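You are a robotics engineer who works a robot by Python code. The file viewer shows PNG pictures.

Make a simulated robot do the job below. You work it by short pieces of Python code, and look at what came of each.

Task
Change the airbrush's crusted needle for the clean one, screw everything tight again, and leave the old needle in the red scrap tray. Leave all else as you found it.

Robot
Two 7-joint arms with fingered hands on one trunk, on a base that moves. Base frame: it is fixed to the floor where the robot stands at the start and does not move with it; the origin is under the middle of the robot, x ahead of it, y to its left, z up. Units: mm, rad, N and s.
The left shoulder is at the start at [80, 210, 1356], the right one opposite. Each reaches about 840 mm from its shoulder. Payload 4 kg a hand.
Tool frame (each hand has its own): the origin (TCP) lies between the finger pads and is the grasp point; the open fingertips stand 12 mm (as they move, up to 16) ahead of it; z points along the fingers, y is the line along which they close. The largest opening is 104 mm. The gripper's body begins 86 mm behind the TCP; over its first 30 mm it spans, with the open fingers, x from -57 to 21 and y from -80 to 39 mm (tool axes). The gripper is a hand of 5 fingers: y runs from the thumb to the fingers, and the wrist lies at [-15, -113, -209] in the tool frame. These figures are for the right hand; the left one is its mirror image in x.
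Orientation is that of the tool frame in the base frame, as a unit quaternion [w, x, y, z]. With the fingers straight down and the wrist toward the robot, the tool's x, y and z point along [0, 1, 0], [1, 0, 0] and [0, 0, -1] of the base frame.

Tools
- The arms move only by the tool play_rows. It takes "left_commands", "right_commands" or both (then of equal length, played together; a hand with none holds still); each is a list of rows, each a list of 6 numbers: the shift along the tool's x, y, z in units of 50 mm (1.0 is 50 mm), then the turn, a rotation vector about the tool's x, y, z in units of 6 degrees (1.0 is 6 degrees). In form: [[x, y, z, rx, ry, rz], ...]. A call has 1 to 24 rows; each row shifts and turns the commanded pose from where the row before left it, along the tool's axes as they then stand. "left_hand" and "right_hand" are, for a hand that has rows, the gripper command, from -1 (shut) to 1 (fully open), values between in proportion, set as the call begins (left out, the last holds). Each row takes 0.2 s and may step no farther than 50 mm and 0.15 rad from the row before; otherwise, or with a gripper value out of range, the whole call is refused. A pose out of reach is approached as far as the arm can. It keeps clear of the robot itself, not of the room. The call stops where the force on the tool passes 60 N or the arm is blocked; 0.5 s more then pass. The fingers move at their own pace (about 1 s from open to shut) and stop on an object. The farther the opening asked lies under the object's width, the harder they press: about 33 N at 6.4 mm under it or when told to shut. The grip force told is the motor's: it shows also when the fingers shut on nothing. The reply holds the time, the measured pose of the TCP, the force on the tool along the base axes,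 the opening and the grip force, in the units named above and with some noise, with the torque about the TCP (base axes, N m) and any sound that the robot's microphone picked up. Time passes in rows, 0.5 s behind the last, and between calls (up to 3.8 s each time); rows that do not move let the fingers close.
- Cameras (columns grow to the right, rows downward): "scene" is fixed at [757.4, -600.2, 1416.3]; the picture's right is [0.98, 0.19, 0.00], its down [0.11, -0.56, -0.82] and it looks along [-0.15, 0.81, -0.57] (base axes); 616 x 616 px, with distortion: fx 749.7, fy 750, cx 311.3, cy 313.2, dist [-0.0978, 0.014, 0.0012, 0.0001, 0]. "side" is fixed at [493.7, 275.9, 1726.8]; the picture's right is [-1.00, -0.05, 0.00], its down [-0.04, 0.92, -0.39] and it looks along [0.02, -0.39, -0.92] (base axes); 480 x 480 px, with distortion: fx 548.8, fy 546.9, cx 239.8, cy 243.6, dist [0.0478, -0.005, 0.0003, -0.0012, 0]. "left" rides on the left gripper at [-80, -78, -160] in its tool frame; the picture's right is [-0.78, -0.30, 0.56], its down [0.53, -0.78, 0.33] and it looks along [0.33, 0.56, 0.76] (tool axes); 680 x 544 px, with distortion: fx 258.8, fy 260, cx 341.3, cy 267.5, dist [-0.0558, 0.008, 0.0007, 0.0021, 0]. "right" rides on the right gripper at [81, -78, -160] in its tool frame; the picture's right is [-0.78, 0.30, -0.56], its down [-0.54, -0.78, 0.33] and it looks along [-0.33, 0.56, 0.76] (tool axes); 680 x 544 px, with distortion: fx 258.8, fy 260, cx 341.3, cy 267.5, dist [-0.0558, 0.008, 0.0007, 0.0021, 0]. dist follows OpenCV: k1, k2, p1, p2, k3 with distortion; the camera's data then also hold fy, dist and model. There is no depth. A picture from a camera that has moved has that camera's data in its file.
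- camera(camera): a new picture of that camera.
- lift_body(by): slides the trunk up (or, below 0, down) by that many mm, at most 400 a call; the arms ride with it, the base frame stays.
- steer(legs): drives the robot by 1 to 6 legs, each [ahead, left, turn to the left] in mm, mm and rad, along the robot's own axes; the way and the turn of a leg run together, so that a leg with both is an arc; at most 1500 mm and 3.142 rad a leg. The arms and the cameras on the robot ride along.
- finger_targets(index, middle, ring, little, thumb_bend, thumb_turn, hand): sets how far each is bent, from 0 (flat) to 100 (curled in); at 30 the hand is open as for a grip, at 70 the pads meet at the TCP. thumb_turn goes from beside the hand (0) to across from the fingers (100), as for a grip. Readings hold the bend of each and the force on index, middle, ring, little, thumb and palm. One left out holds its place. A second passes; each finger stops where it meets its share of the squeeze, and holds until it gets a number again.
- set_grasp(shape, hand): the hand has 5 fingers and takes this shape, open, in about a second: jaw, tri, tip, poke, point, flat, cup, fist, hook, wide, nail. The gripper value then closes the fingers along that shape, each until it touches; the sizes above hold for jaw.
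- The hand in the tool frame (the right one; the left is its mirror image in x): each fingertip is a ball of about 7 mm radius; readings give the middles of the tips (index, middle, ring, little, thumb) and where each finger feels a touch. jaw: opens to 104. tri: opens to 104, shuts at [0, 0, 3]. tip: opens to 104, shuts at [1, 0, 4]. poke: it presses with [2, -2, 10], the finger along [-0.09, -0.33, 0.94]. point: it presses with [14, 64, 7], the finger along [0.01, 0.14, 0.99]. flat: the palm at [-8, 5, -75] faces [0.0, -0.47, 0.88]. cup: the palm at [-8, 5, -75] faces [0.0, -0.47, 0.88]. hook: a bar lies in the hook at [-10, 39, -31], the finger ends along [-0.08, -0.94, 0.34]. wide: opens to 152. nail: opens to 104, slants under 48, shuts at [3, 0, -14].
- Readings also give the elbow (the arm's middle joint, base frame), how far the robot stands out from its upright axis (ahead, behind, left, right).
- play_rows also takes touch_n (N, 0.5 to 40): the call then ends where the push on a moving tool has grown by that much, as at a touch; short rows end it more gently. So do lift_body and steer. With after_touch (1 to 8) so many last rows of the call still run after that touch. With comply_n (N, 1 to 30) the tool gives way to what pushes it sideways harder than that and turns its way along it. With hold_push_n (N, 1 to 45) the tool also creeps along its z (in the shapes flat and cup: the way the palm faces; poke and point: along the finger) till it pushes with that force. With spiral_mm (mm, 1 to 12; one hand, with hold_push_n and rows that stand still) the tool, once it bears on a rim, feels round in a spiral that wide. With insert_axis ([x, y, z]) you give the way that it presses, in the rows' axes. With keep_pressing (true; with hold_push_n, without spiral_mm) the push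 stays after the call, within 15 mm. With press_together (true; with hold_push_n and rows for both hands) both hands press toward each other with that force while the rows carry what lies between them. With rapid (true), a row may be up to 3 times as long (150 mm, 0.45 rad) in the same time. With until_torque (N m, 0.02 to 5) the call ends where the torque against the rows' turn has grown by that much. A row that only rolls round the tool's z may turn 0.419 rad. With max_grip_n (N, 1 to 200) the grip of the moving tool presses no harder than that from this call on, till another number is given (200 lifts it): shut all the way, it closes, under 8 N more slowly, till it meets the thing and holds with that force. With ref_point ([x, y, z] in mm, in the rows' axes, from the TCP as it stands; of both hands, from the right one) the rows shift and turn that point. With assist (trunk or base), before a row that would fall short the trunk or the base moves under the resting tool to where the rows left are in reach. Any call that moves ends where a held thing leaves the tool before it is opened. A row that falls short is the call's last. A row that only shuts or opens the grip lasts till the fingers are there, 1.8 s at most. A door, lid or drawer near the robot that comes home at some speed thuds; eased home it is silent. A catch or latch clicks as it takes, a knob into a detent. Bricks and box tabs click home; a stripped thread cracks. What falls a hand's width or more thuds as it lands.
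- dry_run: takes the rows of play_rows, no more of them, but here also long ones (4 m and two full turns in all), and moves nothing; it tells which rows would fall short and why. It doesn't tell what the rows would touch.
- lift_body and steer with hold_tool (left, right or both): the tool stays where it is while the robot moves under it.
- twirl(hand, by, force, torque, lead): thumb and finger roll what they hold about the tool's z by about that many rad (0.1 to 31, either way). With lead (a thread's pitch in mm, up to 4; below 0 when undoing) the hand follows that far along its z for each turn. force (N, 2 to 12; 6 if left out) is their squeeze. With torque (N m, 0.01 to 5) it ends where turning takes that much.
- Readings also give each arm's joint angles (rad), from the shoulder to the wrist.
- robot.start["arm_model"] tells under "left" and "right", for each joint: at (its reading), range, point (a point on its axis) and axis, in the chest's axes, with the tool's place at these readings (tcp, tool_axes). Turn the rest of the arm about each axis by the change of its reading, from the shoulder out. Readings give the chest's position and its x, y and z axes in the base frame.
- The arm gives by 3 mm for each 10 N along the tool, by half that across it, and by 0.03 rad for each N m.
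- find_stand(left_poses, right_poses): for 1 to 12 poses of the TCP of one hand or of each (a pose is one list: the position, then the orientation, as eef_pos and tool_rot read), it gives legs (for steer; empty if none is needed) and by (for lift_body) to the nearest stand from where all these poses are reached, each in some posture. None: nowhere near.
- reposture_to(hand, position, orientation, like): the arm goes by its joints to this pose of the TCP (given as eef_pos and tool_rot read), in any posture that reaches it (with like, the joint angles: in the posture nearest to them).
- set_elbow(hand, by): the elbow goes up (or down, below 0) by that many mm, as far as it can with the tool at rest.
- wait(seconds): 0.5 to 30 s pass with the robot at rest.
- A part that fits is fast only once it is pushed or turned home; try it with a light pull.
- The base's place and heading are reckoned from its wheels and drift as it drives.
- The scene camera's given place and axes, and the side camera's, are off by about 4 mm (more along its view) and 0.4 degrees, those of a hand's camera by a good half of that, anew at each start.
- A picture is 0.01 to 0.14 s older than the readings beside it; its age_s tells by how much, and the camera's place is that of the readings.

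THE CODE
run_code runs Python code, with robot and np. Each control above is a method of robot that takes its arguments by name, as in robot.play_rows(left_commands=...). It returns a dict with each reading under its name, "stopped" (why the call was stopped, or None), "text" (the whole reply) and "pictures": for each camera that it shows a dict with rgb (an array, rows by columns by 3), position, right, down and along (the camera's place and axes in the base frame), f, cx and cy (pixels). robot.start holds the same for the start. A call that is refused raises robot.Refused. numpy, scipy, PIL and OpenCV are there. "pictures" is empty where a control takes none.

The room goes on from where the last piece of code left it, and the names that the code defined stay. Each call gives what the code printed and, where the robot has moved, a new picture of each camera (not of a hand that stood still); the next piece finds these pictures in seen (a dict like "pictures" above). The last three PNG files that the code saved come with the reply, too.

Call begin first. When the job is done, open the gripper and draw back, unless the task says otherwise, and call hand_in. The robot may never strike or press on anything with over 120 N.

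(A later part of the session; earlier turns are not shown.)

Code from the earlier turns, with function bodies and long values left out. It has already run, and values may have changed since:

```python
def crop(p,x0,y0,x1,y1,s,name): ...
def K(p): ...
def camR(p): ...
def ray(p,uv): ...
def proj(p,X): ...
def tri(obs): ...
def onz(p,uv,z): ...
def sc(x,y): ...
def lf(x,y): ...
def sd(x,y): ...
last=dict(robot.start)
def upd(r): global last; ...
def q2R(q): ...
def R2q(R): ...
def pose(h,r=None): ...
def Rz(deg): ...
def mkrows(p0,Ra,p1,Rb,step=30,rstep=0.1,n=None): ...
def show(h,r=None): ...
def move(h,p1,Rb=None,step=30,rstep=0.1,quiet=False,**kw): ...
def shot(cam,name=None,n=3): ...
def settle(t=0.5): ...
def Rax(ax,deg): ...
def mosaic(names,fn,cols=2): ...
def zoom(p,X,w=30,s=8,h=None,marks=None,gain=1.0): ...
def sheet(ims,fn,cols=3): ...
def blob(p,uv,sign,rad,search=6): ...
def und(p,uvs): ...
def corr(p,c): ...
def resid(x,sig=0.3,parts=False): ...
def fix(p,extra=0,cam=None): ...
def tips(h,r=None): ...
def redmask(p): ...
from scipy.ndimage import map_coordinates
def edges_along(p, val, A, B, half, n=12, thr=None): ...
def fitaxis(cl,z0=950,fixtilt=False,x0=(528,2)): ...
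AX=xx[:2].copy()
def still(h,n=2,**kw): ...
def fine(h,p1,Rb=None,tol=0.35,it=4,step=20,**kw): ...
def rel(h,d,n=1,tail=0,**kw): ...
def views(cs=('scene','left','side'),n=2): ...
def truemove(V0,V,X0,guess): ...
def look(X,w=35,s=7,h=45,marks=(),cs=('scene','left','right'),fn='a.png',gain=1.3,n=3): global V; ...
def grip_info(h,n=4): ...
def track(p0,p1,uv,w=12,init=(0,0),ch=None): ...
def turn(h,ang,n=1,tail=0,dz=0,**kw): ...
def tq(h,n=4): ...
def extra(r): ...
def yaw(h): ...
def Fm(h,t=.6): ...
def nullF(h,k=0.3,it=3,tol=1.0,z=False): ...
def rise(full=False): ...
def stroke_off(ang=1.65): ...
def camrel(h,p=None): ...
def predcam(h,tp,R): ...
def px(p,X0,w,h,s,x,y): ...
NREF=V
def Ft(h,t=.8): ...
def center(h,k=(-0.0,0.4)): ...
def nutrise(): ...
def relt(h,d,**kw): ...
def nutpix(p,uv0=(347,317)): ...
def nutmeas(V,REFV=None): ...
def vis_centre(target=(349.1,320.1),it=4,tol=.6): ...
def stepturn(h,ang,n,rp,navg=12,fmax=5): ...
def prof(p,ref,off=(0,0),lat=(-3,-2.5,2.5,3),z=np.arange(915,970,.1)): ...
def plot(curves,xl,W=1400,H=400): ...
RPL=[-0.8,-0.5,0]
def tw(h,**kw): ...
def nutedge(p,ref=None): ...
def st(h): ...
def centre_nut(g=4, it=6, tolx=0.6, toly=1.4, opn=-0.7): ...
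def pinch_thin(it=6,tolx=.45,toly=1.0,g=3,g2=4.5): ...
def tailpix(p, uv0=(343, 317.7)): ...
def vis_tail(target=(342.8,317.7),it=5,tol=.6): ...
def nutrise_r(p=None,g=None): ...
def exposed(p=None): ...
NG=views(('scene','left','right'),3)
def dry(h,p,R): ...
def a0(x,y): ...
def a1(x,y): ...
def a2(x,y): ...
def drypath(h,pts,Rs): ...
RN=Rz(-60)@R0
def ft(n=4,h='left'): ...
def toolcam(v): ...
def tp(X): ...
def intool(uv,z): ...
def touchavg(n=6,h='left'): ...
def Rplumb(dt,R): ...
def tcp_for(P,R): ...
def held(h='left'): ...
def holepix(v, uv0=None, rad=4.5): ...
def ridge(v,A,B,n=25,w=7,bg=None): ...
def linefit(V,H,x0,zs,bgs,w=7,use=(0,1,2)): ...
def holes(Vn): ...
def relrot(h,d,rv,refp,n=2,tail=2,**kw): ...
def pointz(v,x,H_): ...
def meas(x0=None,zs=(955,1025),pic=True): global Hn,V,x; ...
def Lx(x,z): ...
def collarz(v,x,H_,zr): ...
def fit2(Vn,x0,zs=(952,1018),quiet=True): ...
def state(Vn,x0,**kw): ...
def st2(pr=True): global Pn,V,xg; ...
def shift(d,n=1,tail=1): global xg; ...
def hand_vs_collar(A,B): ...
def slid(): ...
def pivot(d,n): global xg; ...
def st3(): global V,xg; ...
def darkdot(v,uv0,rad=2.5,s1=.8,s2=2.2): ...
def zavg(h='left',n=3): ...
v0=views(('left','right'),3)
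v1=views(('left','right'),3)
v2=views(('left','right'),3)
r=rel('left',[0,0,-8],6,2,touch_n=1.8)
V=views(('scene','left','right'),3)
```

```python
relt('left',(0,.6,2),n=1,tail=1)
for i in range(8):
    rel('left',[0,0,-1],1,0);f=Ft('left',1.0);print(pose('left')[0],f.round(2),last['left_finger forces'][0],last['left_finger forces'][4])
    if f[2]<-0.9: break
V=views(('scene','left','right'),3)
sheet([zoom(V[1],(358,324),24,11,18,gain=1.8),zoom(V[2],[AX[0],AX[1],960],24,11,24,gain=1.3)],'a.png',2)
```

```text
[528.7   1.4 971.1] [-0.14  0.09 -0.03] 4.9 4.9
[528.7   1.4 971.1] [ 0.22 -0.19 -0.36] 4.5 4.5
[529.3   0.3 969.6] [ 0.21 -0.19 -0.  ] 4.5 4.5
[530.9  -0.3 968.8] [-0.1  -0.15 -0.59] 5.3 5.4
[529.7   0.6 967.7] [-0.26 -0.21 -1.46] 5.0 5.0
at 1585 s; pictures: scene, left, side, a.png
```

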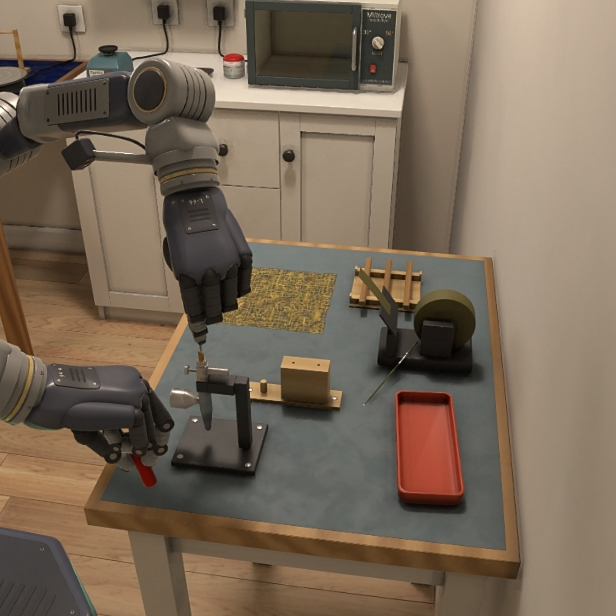

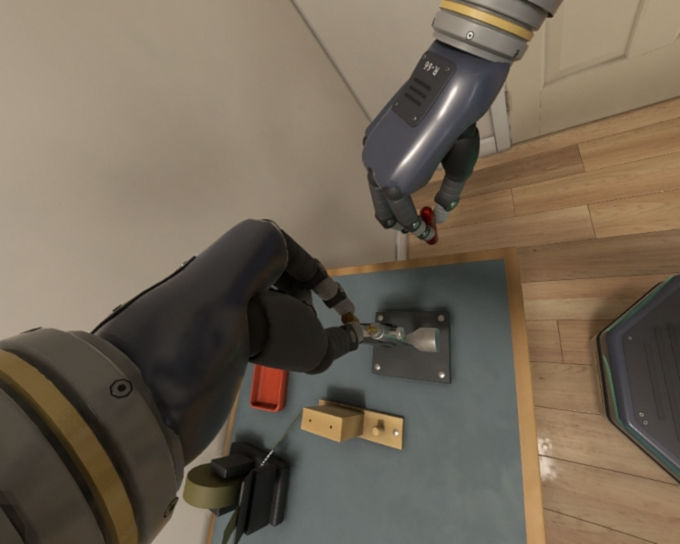

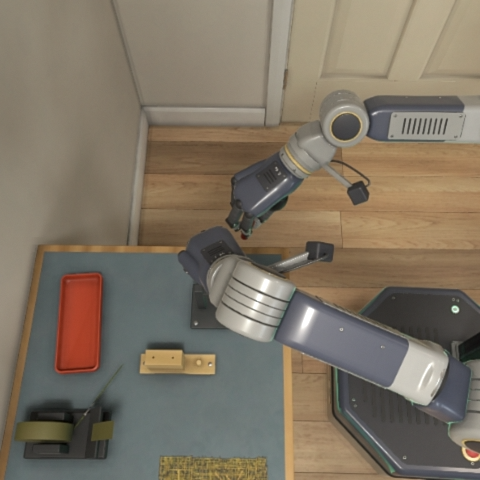

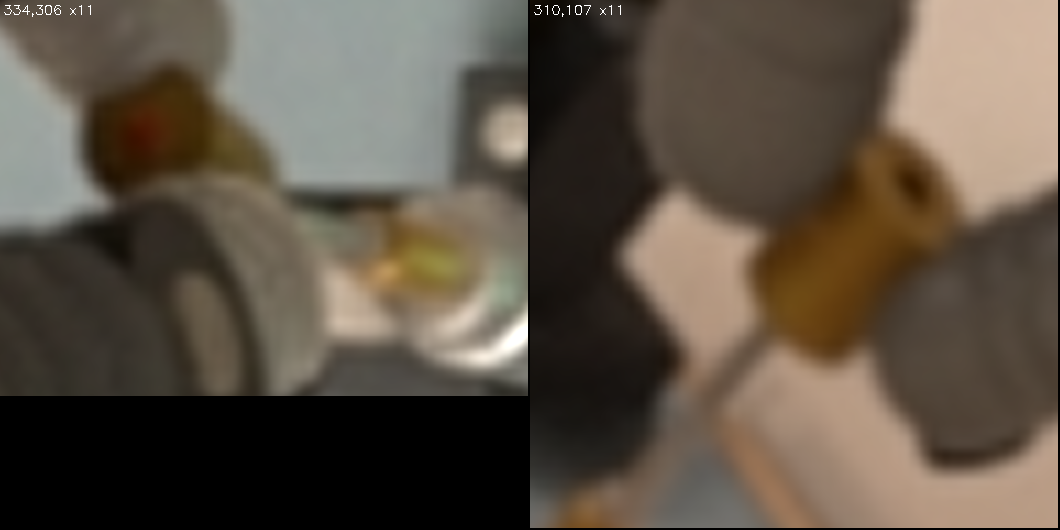

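```python
def circle(h,rad,drift=(0,0),n=8):
    a=np.linspace(0,2*np.pi,n+1);P=np.c_[rad*np.cos(a),rad*np.sin(a)]+np.outer(np.arange(n+1)/n,drift)
    P=np.vstack([[0,0],P,drift]);D=np.diff(P,axis=0)
    return upd(robot.play_rows(**{h+'_commands':[[float(d[0]/50),float(d[1]/50),0,0,0,0] for d in D]}))
ims=[]
relt('left',(0.3,-.6,0),n=1,tail=0);f=Ft('left',1.2);print(pose('left')[0],f.round(2))
for i in range(4):
    if f[2]>-0.45: break
    circle('left',.7,(.5,0));f=Ft('left',1.2);print(pose('left')[0],f.round(2),last['left_finger forces'][0],last['left_finger forces'][4],last['stopped'])
    V=views(('left','right'),2);ims+=[zoom(V[0],(358,324),20,7,20,gain=1.8),zoom(V[1],[AX[0],AX[1],960],20,7,20,gain=1.3)]
if not ims: V=views(('left','right'),2);ims+=[zoom(V[0],(358,324),20,7,20,gain=1.8),zoom(V[1],[AX[0],AX[1],960],20,7,20,gain=1.3)]
sheet(ims,'a.png',4)
```

```text
[529.5   1.8 968. ] [ 0.12  0.3  -1.86]
[530.5   1.8 967.5] [-0.33 -0.09 -1.71] 4.7 5.3 None
[529.5   3.5 967.4] [-0.09  0.35 -0.07] 5.0 4.8 None
at 1594 s; pictures: scene, side, a.png
```

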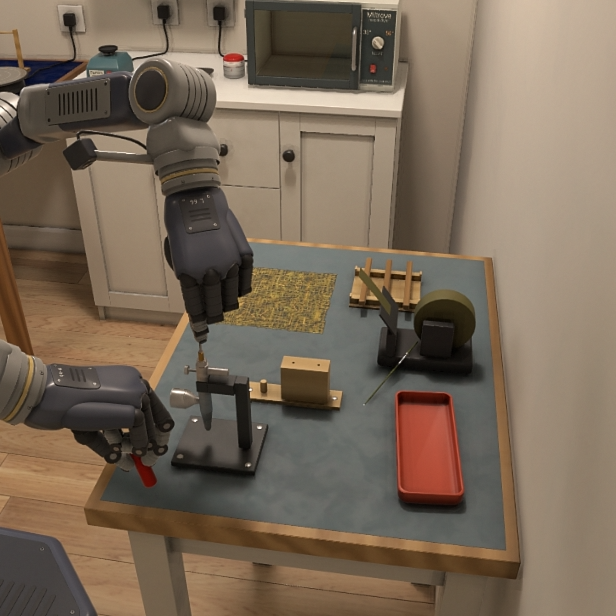

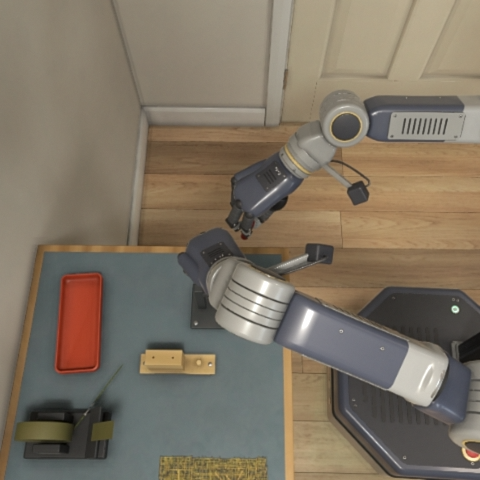

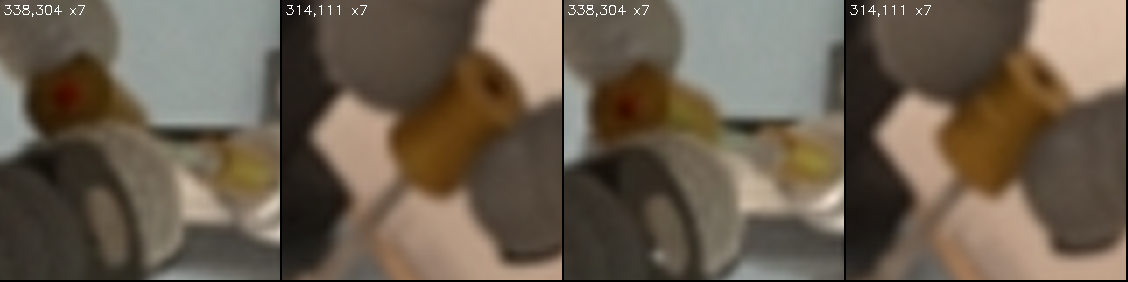

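```python
for i in range(6):
    rel('left',[0,0,-1.5],1,0);f=Ft('left',.9);print(pose('left')[0],f.round(2),last['left_finger forces'][0],last['left_finger forces'][4])
    if f[2]<-1.3: break
V=views(('scene','left','right'),3)
sheet([zoom(V[1],(352,322),24,11,24,gain=1.8),zoom(V[2],[AX[0],AX[1],952],24,11,24,gain=1.3)],'a.png',2)
```

```text
[528.6   3.4 966.9] [ 0.19 -0.01  0.19] 4.8 4.7
[529.2   3.2 965.2] [0.07 0.19 0.22] 4.7 4.8
[529.3   2.8 964.5] [-0.15  0.24  0.33] 4.8 4.8
[529.9   3.7 961.9] [-0.27  0.2   0.23] 5.0 5.0
[531.1   3.8 959.4] [ 0.21 -0.22 -0.2 ] 5.1 5.0
[531.1   3.8 958.6] [-0.25  0.26 -0.1 ] 5.1 5.0
at 1602 s; pictures: scene, left, side, a.png
```

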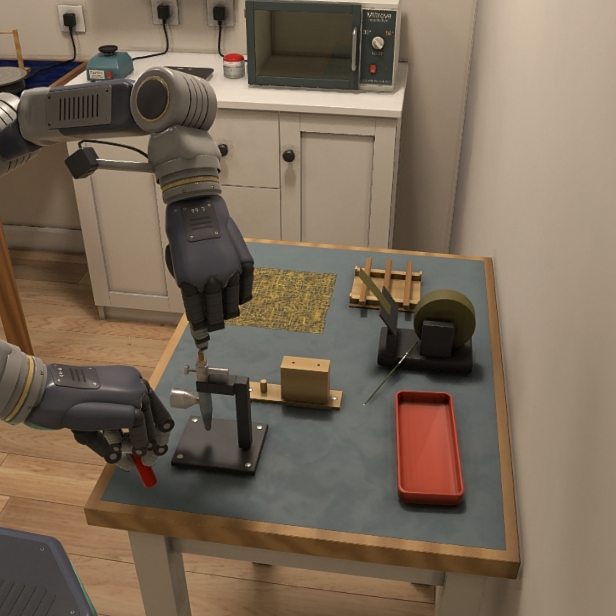

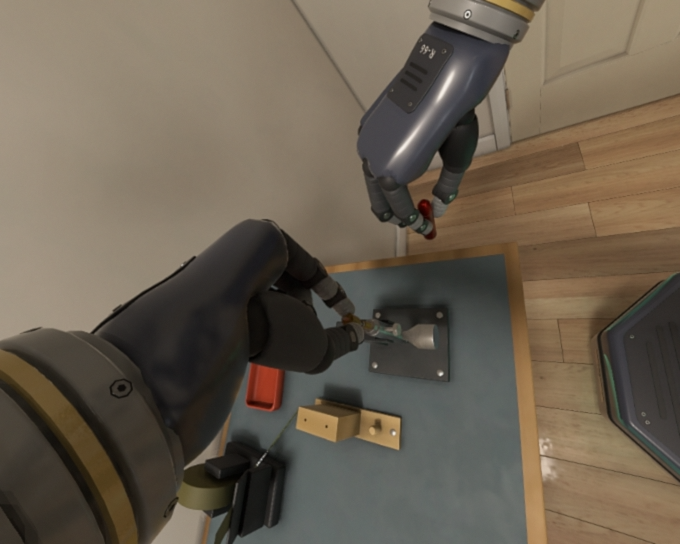

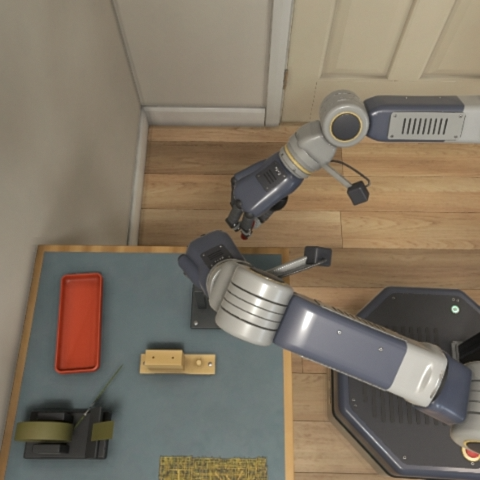

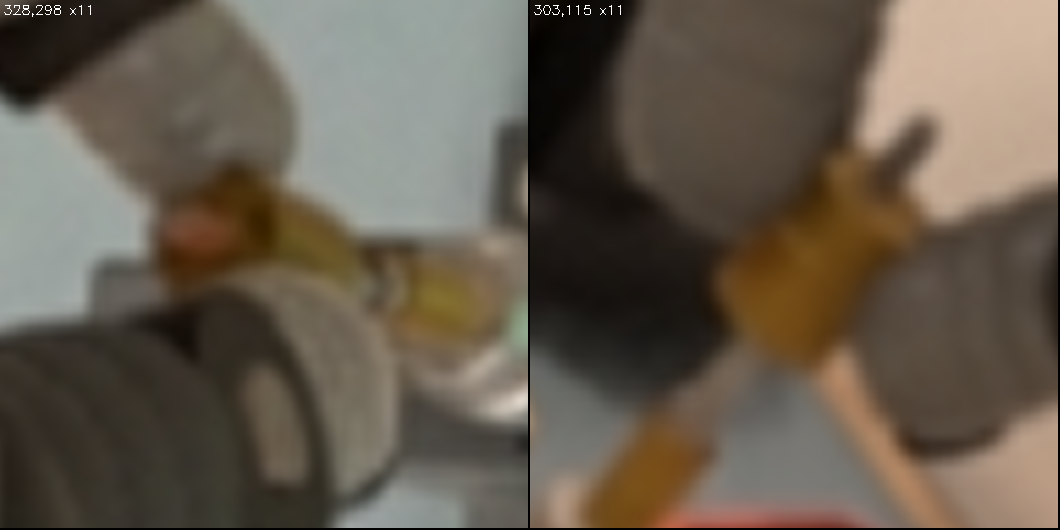

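```python
rel('left',[-.4,-.4,-6],4,0);f=Ft('left',.9);print(pose('left')[0],f.round(2))
for i in range(9):
    rel('left',np.r_[(RN@np.r_[np.clip(.5*f[:2],-.3,.3),0])[:2],-1.1],1,0);f=Ft('left',.9);print(pose('left')[0],f.round(2),last['left_finger forces'][0],last['left_finger forces'][4])
    if f[2]<-1.0: break
V=views(('scene','left','right'),3)
sheet([zoom(V[1],(348,321),22,9,22,gain=1.8),zoom(V[2],[AX[0],AX[1],945],22,9,22,gain=1.3),zoom(NG[2],[AX[0],AX[1],945],22,9,22,gain=1.3)],'a.png',3)
```

```text
[530.6   3.2 952. ] [ 0.2  -0.05  0.01]
[530.1   3.1 951.4] [ 0.26 -0.35 -0.25] 4.5 4.8
[530.4   3.7 950.3] [ 0.11 -0.51 -0.21] 4.5 5.0
[530.4   3.5 949.8] [ 0.23 -1.01 -0.53] 4.3 5.2
[528.4   2.8 947.1] [ 0.73 -0.22 -1.33] 4.5 4.9
at 1611 s; pictures: scene, left, side, a.png
```

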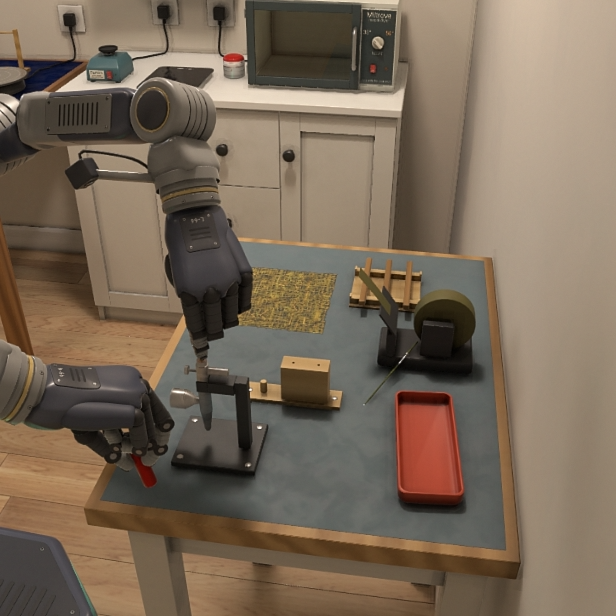

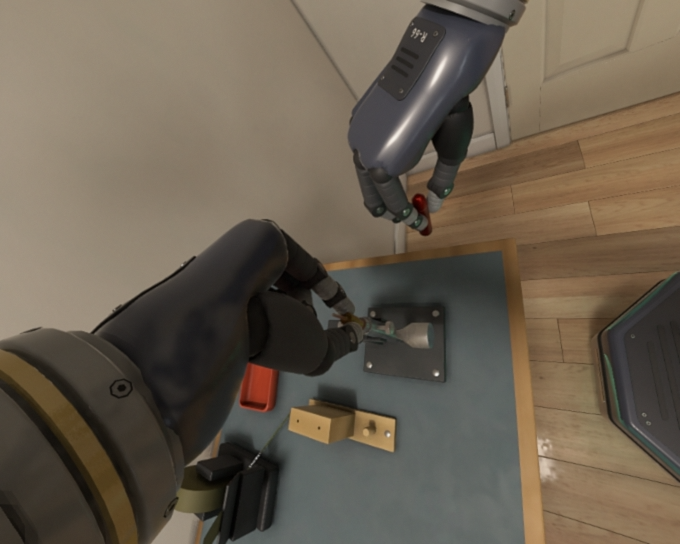

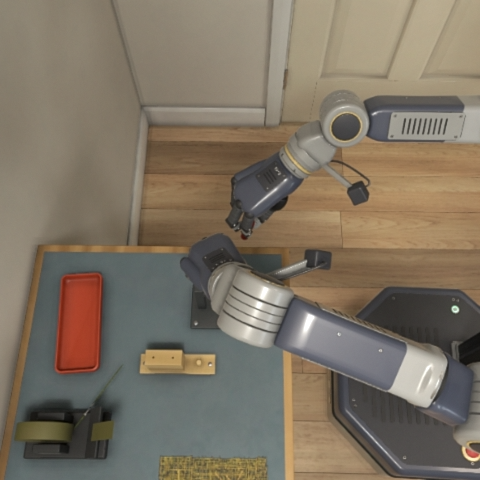

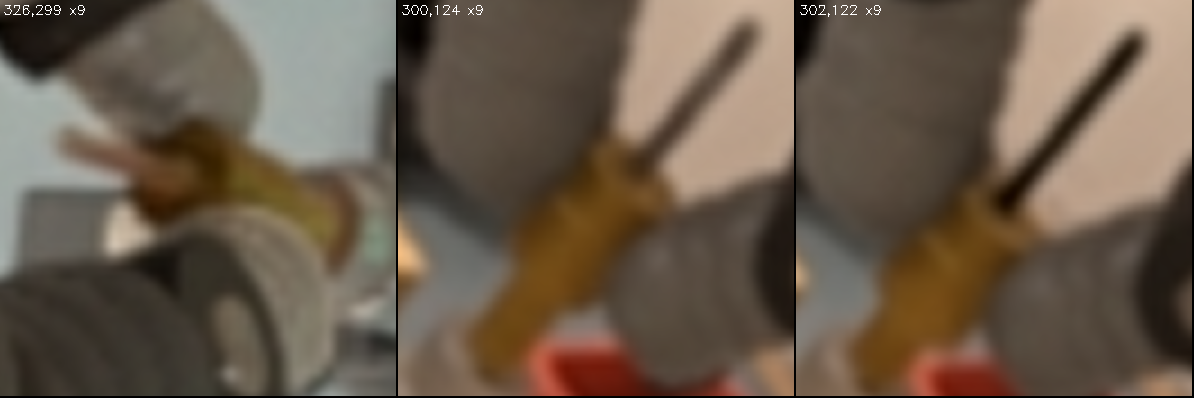

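```python
for i in range(3):
    circle('left',.7,(.25*np.sign(f[0]) if abs(f[0])>.4 else 0,0));f=Ft('left',1.2);print(pose('left')[0],f.round(2),last['left_finger forces'][0],last['left_finger forces'][4],extra(last))
    if f[2]>-.5: break
V=views(('scene','left','right'),3)
sheet([zoom(V[1],(348,321),22,9,22,gain=1.8),zoom(V[2],[AX[0],AX[1],945],22,9,22,gain=1.3),zoom(NG[2],[AX[0],AX[1],945],22,9,22,gain=1.3)],'a.png',3)
```

```text
[530.1   3.6 946.4] [-0.09  0.82 -0.08] 5.6 4.8 []
at 1614 s; pictures: scene, side, a.png
```

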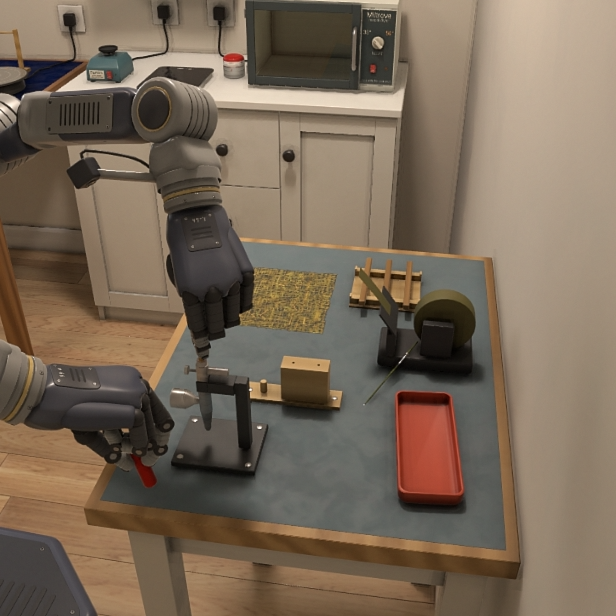

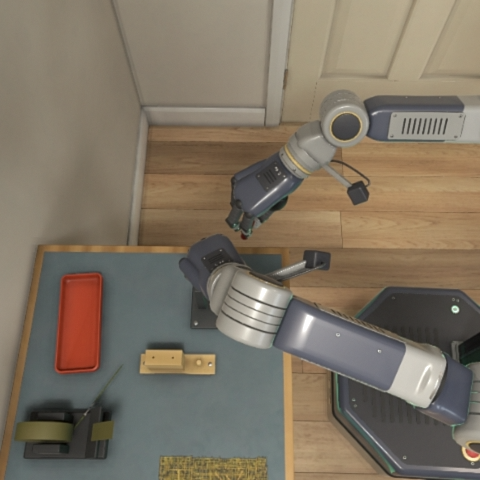

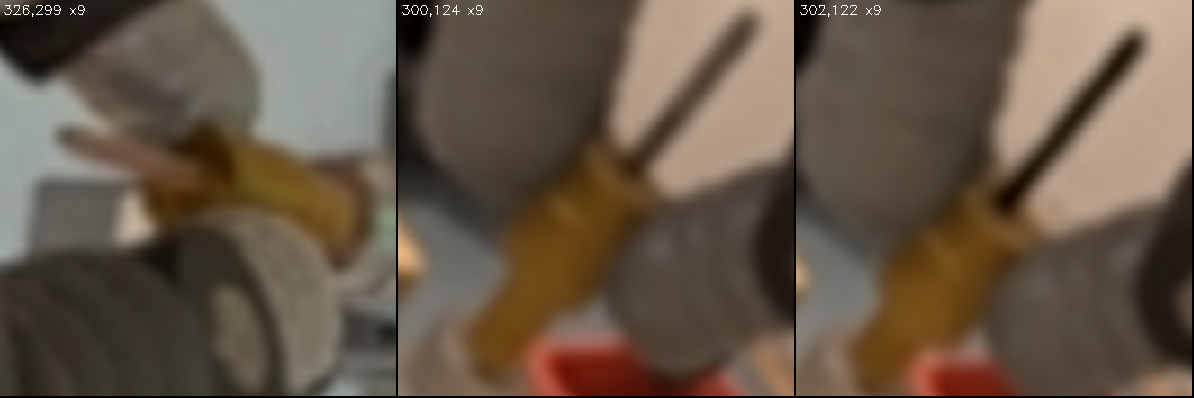

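```python
for i in range(5):
    rel('left',np.r_[(RN@np.r_[np.clip(.4*f[:2],-.3,.3),0])[:2],-.9],1,0);f=Ft('left',.9);print(pose('left')[0],f.round(2),last['left_finger forces'][0],last['left_finger forces'][4])
    if f[2]<-1.2: break
V=views(('scene','left','right'),3)
def nutz(v=None,ref=None):
    # nut height against the NG picture (nut at thread start) in the right camera
    v=v or V[2];a=ref or NG[2]
    tb=track(a,v,proj(a,[AX[0]-20,AX[1],905]),10)
    d=proj(a,[AX[0],AX[1],947])-proj(a,[AX[0],AX[1],946])
    def top(p,off):
        z=np.arange(938,956,.1);U=proj(p,np.c_[z*0+AX[0],z*0+AX[1],z]) if p is a else proj(a,np.c_[z*0+AX[0],z*0+AX[1],z])+off
        nn=np.array([-d[1],d[0]])/np.linalg.norm(d);y=p['rgbf'][...,0]-p['rgbf'][...,2]
        q=np.mean([map_coordinates(y,[(U+t*nn)[:,1],(U+t*nn)[:,0]],order=1) for t in(-.5,0,.5,1)],0)
        hi=np.median(q[:30]);lo=np.median(q[-40:]);return z[np.argmax(q<(hi+lo)/2)]
    return round(float(top(v,tb)-top(a,0)),2)
print('nut vs thread start',nutz(),'tight ref',nutz(NREF[2]))
sheet([zoom(V[1],(348,321),22,9,22,gain=1.8),zoom(V[2],[AX[0],AX[1],945],22,9,22,gain=1.3),zoom(NG[2],[AX[0],AX[1],945],22,9,22,gain=1.3)],'a.png',3)
```

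```text
[530.4   4.  947.5] [-0.59  0.93 -0.02] 5.6 4.6
[529.7   2.8 945.4] [0.98 1.04 0.4 ] 5.4 4.7
[529.9   2.4 945. ] [ 0.77 -0.17 -0.61] 4.9 4.9
[532.1   2.8 944.3] [-0.4  -1.04 -1.23] 4.6 5.5
nut vs thread start -0.1 tight ref -1.3
at 1619 s; pictures: scene, side, a.png
```

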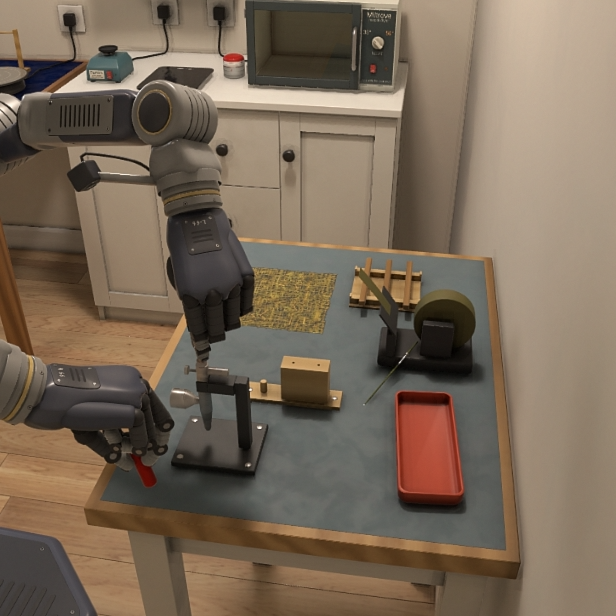

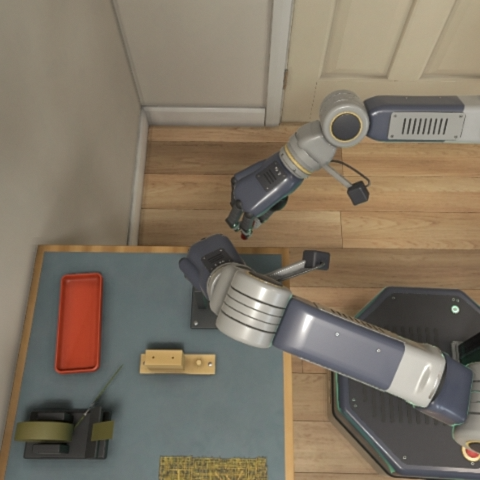

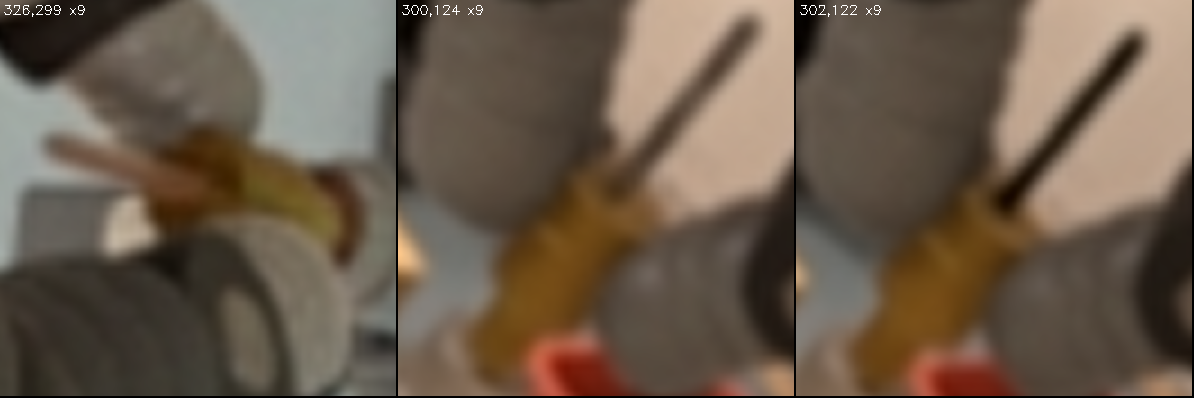

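```python
print(RPL)
relt('left',(-.2,-.4,0),n=1,tail=0)
r=turn('left',-np.radians(45),8,1,ref_point=RPL);f=Ft('left',.9);st('left')
r=turn('left',np.radians(62),12,1,dz=.3,ref_point=RPL,until_torque=0.06);f=Ft('left',.9);st('left')
V=views(('scene','left','right'),3);print(nutz())
sheet([zoom(V[1],(348,321),22,9,22,gain=1.8),zoom(V[2],[AX[0],AX[1],945],22,9,22,gain=1.3)],'a.png',3)
```

```text
[-0.8, -0.5, 0]
-15 [530.7   4.  944.2] T [0.03, -0.03, 0.03] F [ 1.2 -0.2 -1.5] ff 4.8 0.0 4.6 open 2.4 tips [[-0.8, 8.7], [-0.1, -10.9]] None []
-77 [529.9   3.3 944. ] T [-0.03, 0.03, 0.01] F [0.1 0.8 0.1] ff 4.5 0.1 3.9 open 1.7 tips [[-0.8, 8.7], [-1.2, -11.0]] None []
0.1
at 1627 s; pictures: scene, left, side, a.png
```

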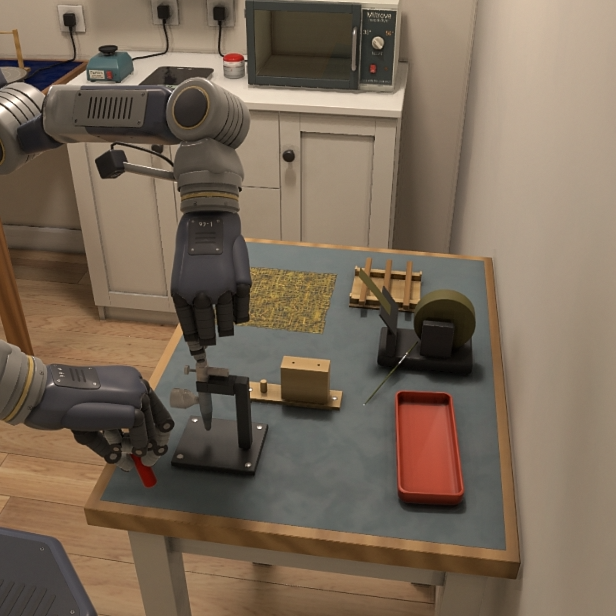

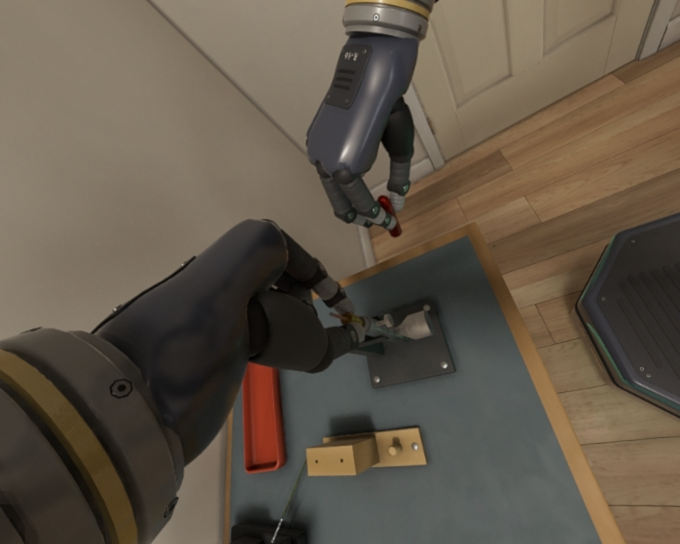

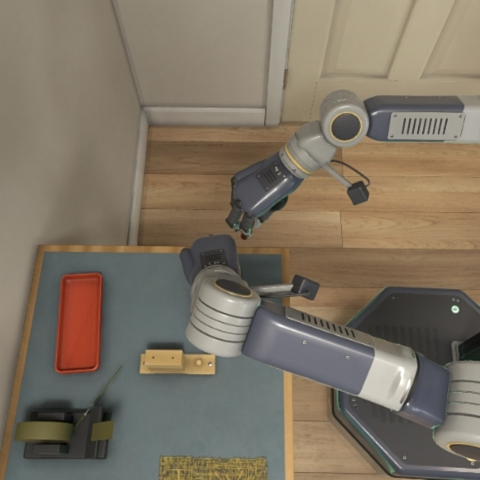

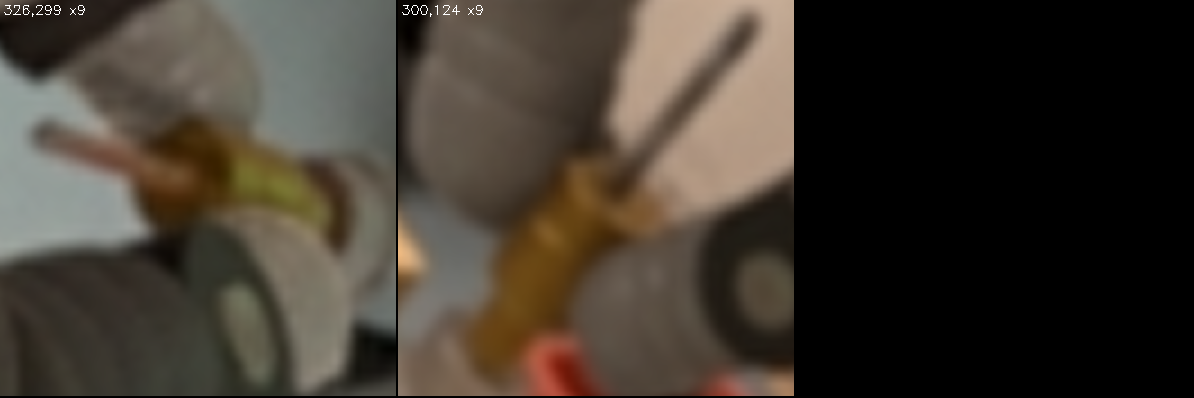

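```python
still('left',5,left_hand=-0.7,max_grip_n=4)
r=turn('left',-np.radians(17),3,1,dz=1.0,ref_point=RPL)
def nut_in_tool(n=2):
    v=fix(shot('left',n=n));return v,nutpix(v)
vis_centre(target=(349.4,320.3),it=4,tol=.6);print(zavg())
centre_nut(g=4)
r=tw('left',by=6.3,force=5,torque=0.03)
V=views(('scene','left','right'),3);print(nutz(),nutpix(V[1]))
sheet([zoom(V[1],(348,321),22,9,22,gain=1.8),zoom(V[2],[AX[0],AX[1],945],22,9,22,gain=1.3)],'a.png',2)
```

```text
vis [350.76 319.92] [-1.18 -0.29] [530.3   3.  943.1]
 vis [349.79 320.2 ] [-0.34 -0.09] [529.1   2.6 942.3]
[529.2     2.6   942.267]
 pix [349.91 320.12] F [-0.19 -0.79  0.16] ff 4.3 4.9 touch ([0.9, 4.3, 4.3], [-1.2, -5.1, 2.7]) [529.2   2.8 942.1]
{'by': 6.3, 'force': 5, 'torque': 0.03} t 1654.8 [528.8   3.  942.1] yaw -60.1 open 10.8 ff [0.0, 0.0, 0.1, 0.0, 0.0, 0.0] ['fingers rolled: 6.283', 'strokes: 10']
-0.2 [349.856 319.652]
at 1655 s; pictures: scene, left, side, a.png
```

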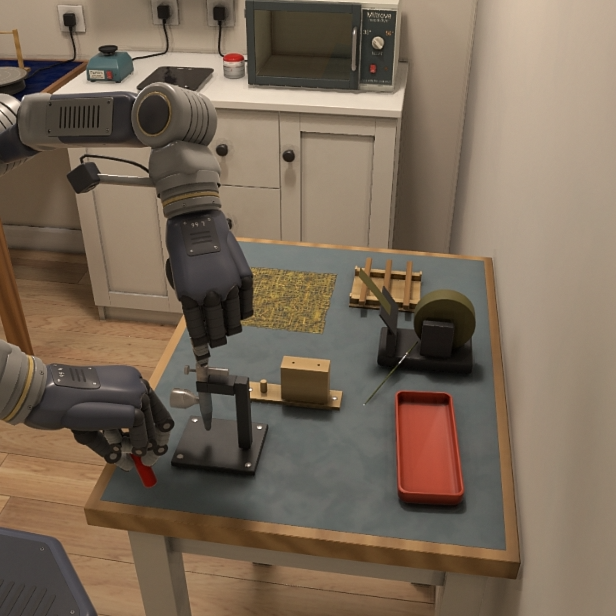

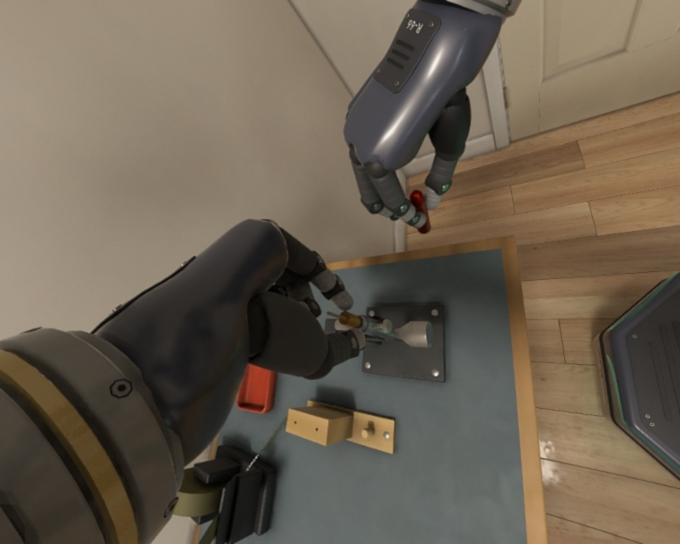

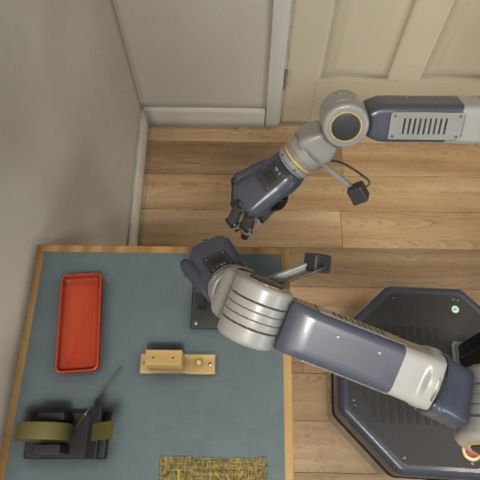

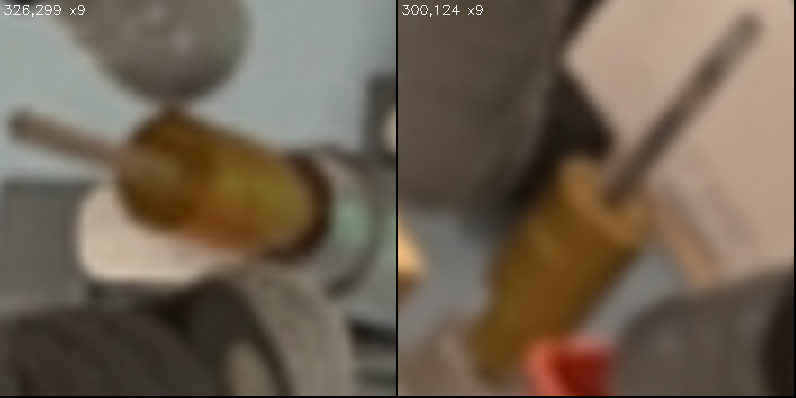

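```python
NA=V
def nutrel(V,A):
    out=[]
    a,b=A[2],V[2];d=proj(a,[AX[0],AX[1],945])-proj(a,[AX[0],AX[1],944])
    tb=track(a,b,proj(a,[AX[0]-20,AX[1],905]),10)
    tn=track(a,b,proj(a,[AX[0],AX[1],943]),6,tb,ch=(1,0,-1));out.append(round(float((tn-tb)@d/(d@d)),2))
    a,b=A[1],V[1];d=np.array([-.72,-.25])
    tb=track(a,b,(372,326),8);tn=track(a,b,(345,318),7,tb,ch=(1,0,-1));out.append(round(float((tn-tb)@d/(d@d)),2))
    return out
print('NREF vs NA',nutrel([None,NA[1],NREF[2]],NA)[0])
r=tw('left',by=6.3,force=5,torque=0.03)
V=views(('scene','left','right'),3);print(nutz(),nutrel(V,NA),nutpix(V[1]))
sheet([zoom(v[1],(348,321),22,9,22,gain=1.8) for v in (NA,V)]+[zoom(NREF[2],[AX[0],AX[1],945],22,9,22,gain=1.3)]+[zoom(v[2],[AX[0],AX[1],945],22,9,22,gain=1.3) for v in (NA,V)],'a.png',3)
```

```text
NREF vs NA -1.06
{'by': 6.3, 'force': 5, 'torque': 0.03} t 1677.3 [528.8   2.6 942.1] yaw -60.1 open 9.6 ff [0.0, 0.0, 0.0, 0.0, 0.0, 0.1] ['fingers rolled: 6.266', 'strokes: 10']
-1.0 [-0.75, -0.58] [350.205 320.385]
at 1677 s; pictures: scene, side, a.png
```

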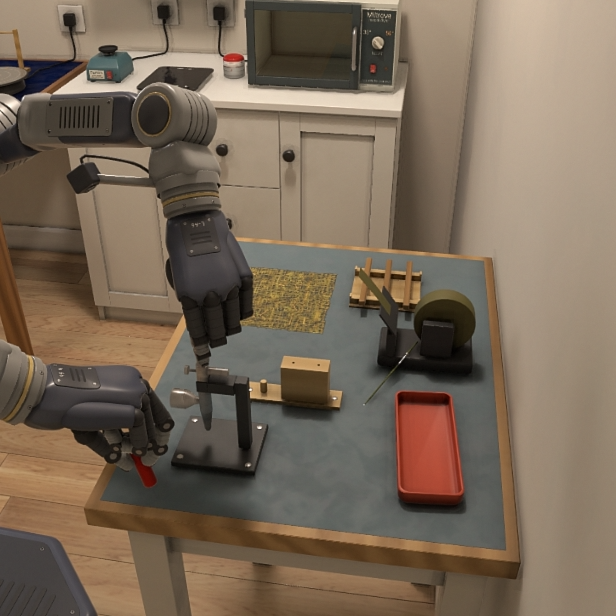

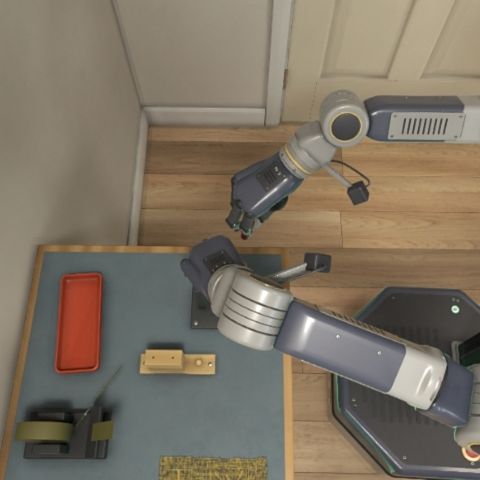

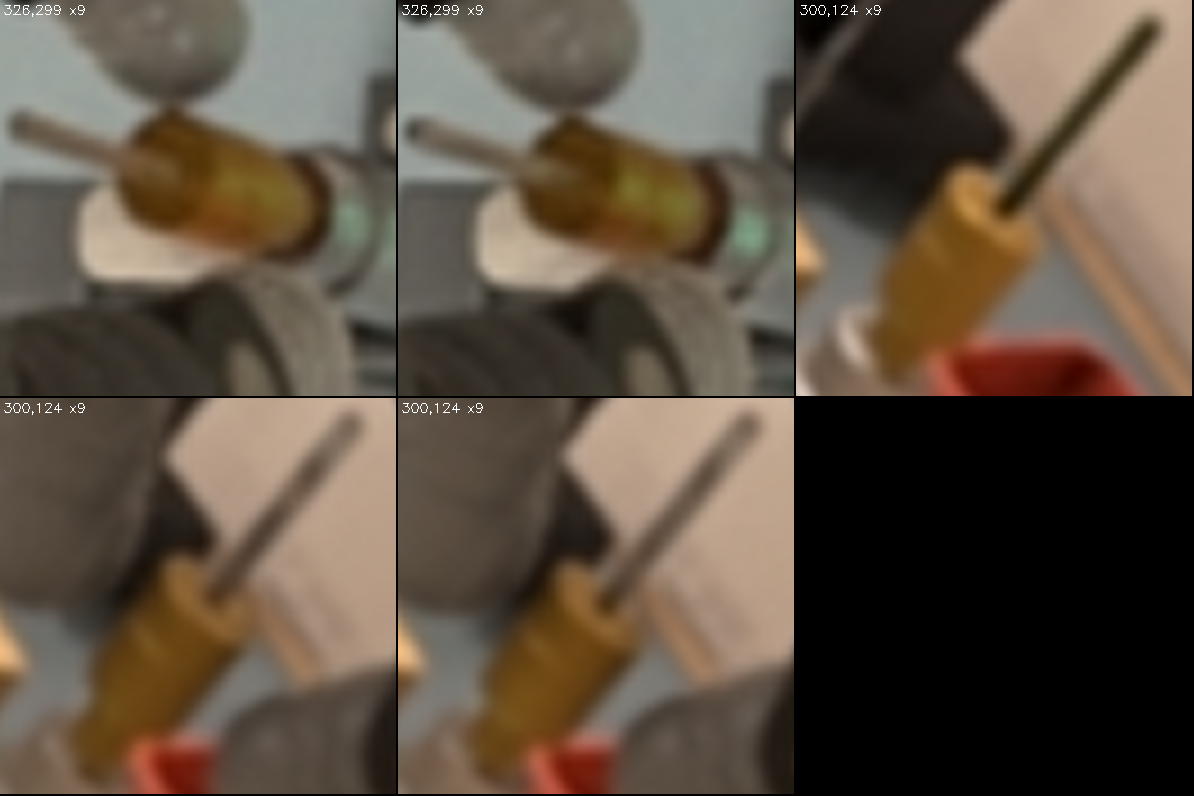

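```python
NB=V
r=tw('left',by=6.3,force=8,torque=0.03)
V=views(('scene','left','right'),3);print(nutz(),nutrel(V,NA),nutpix(V[1]));NC=V
```

```text
{'by': 6.3, 'force': 8, 'torque': 0.03} t 1703.7 [528.8   2.7 942.1] yaw -60.1 open 8.5 ff [0.0, 0.1, 0.1, 0.0, 0.0, 0.0] ['fingers rolled: 6.336', 'strokes: 12']
-1.6 [-1.33, -1.38] [350.258 320.292]
at 1704 s; pictures: scene, side
```

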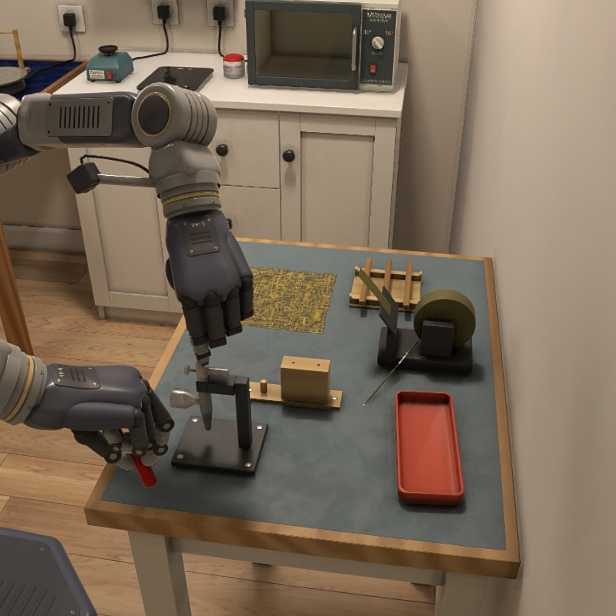

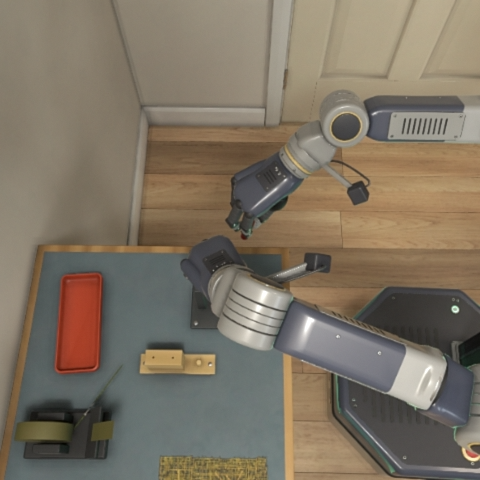

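```python
r=tw('left',by=4,force=8,torque=0.03)
V=views(('scene','left','right'),3);print(nutz(),nutrel(V,NA),nutpix(V[1]));ND=V
sheet([zoom(NREF[2],[AX[0],AX[1],945],22,9,22,gain=1.3)]+[zoom(v[2],[AX[0],AX[1],945],22,9,22,gain=1.3) for v in (NC,V)],'a.png',3)
```

```text
{'by': 4, 'force': 8, 'torque': 0.03} t 1759.0 [510.   -4.8 940. ] yaw -40.1 open 26.9 ff [0.0, 0.0, 0.1, 0.0, 0.0, 0.0] ['fingers rolled: 3.718', 'strokes: 7', 'stopped: it turns too hard, or the strokes slip, at about 0.00 N m']
-1.4 [-1.11, 3.76] [332.362 321.   ]
at 1759 s; pictures: scene, left, side, a.png
```

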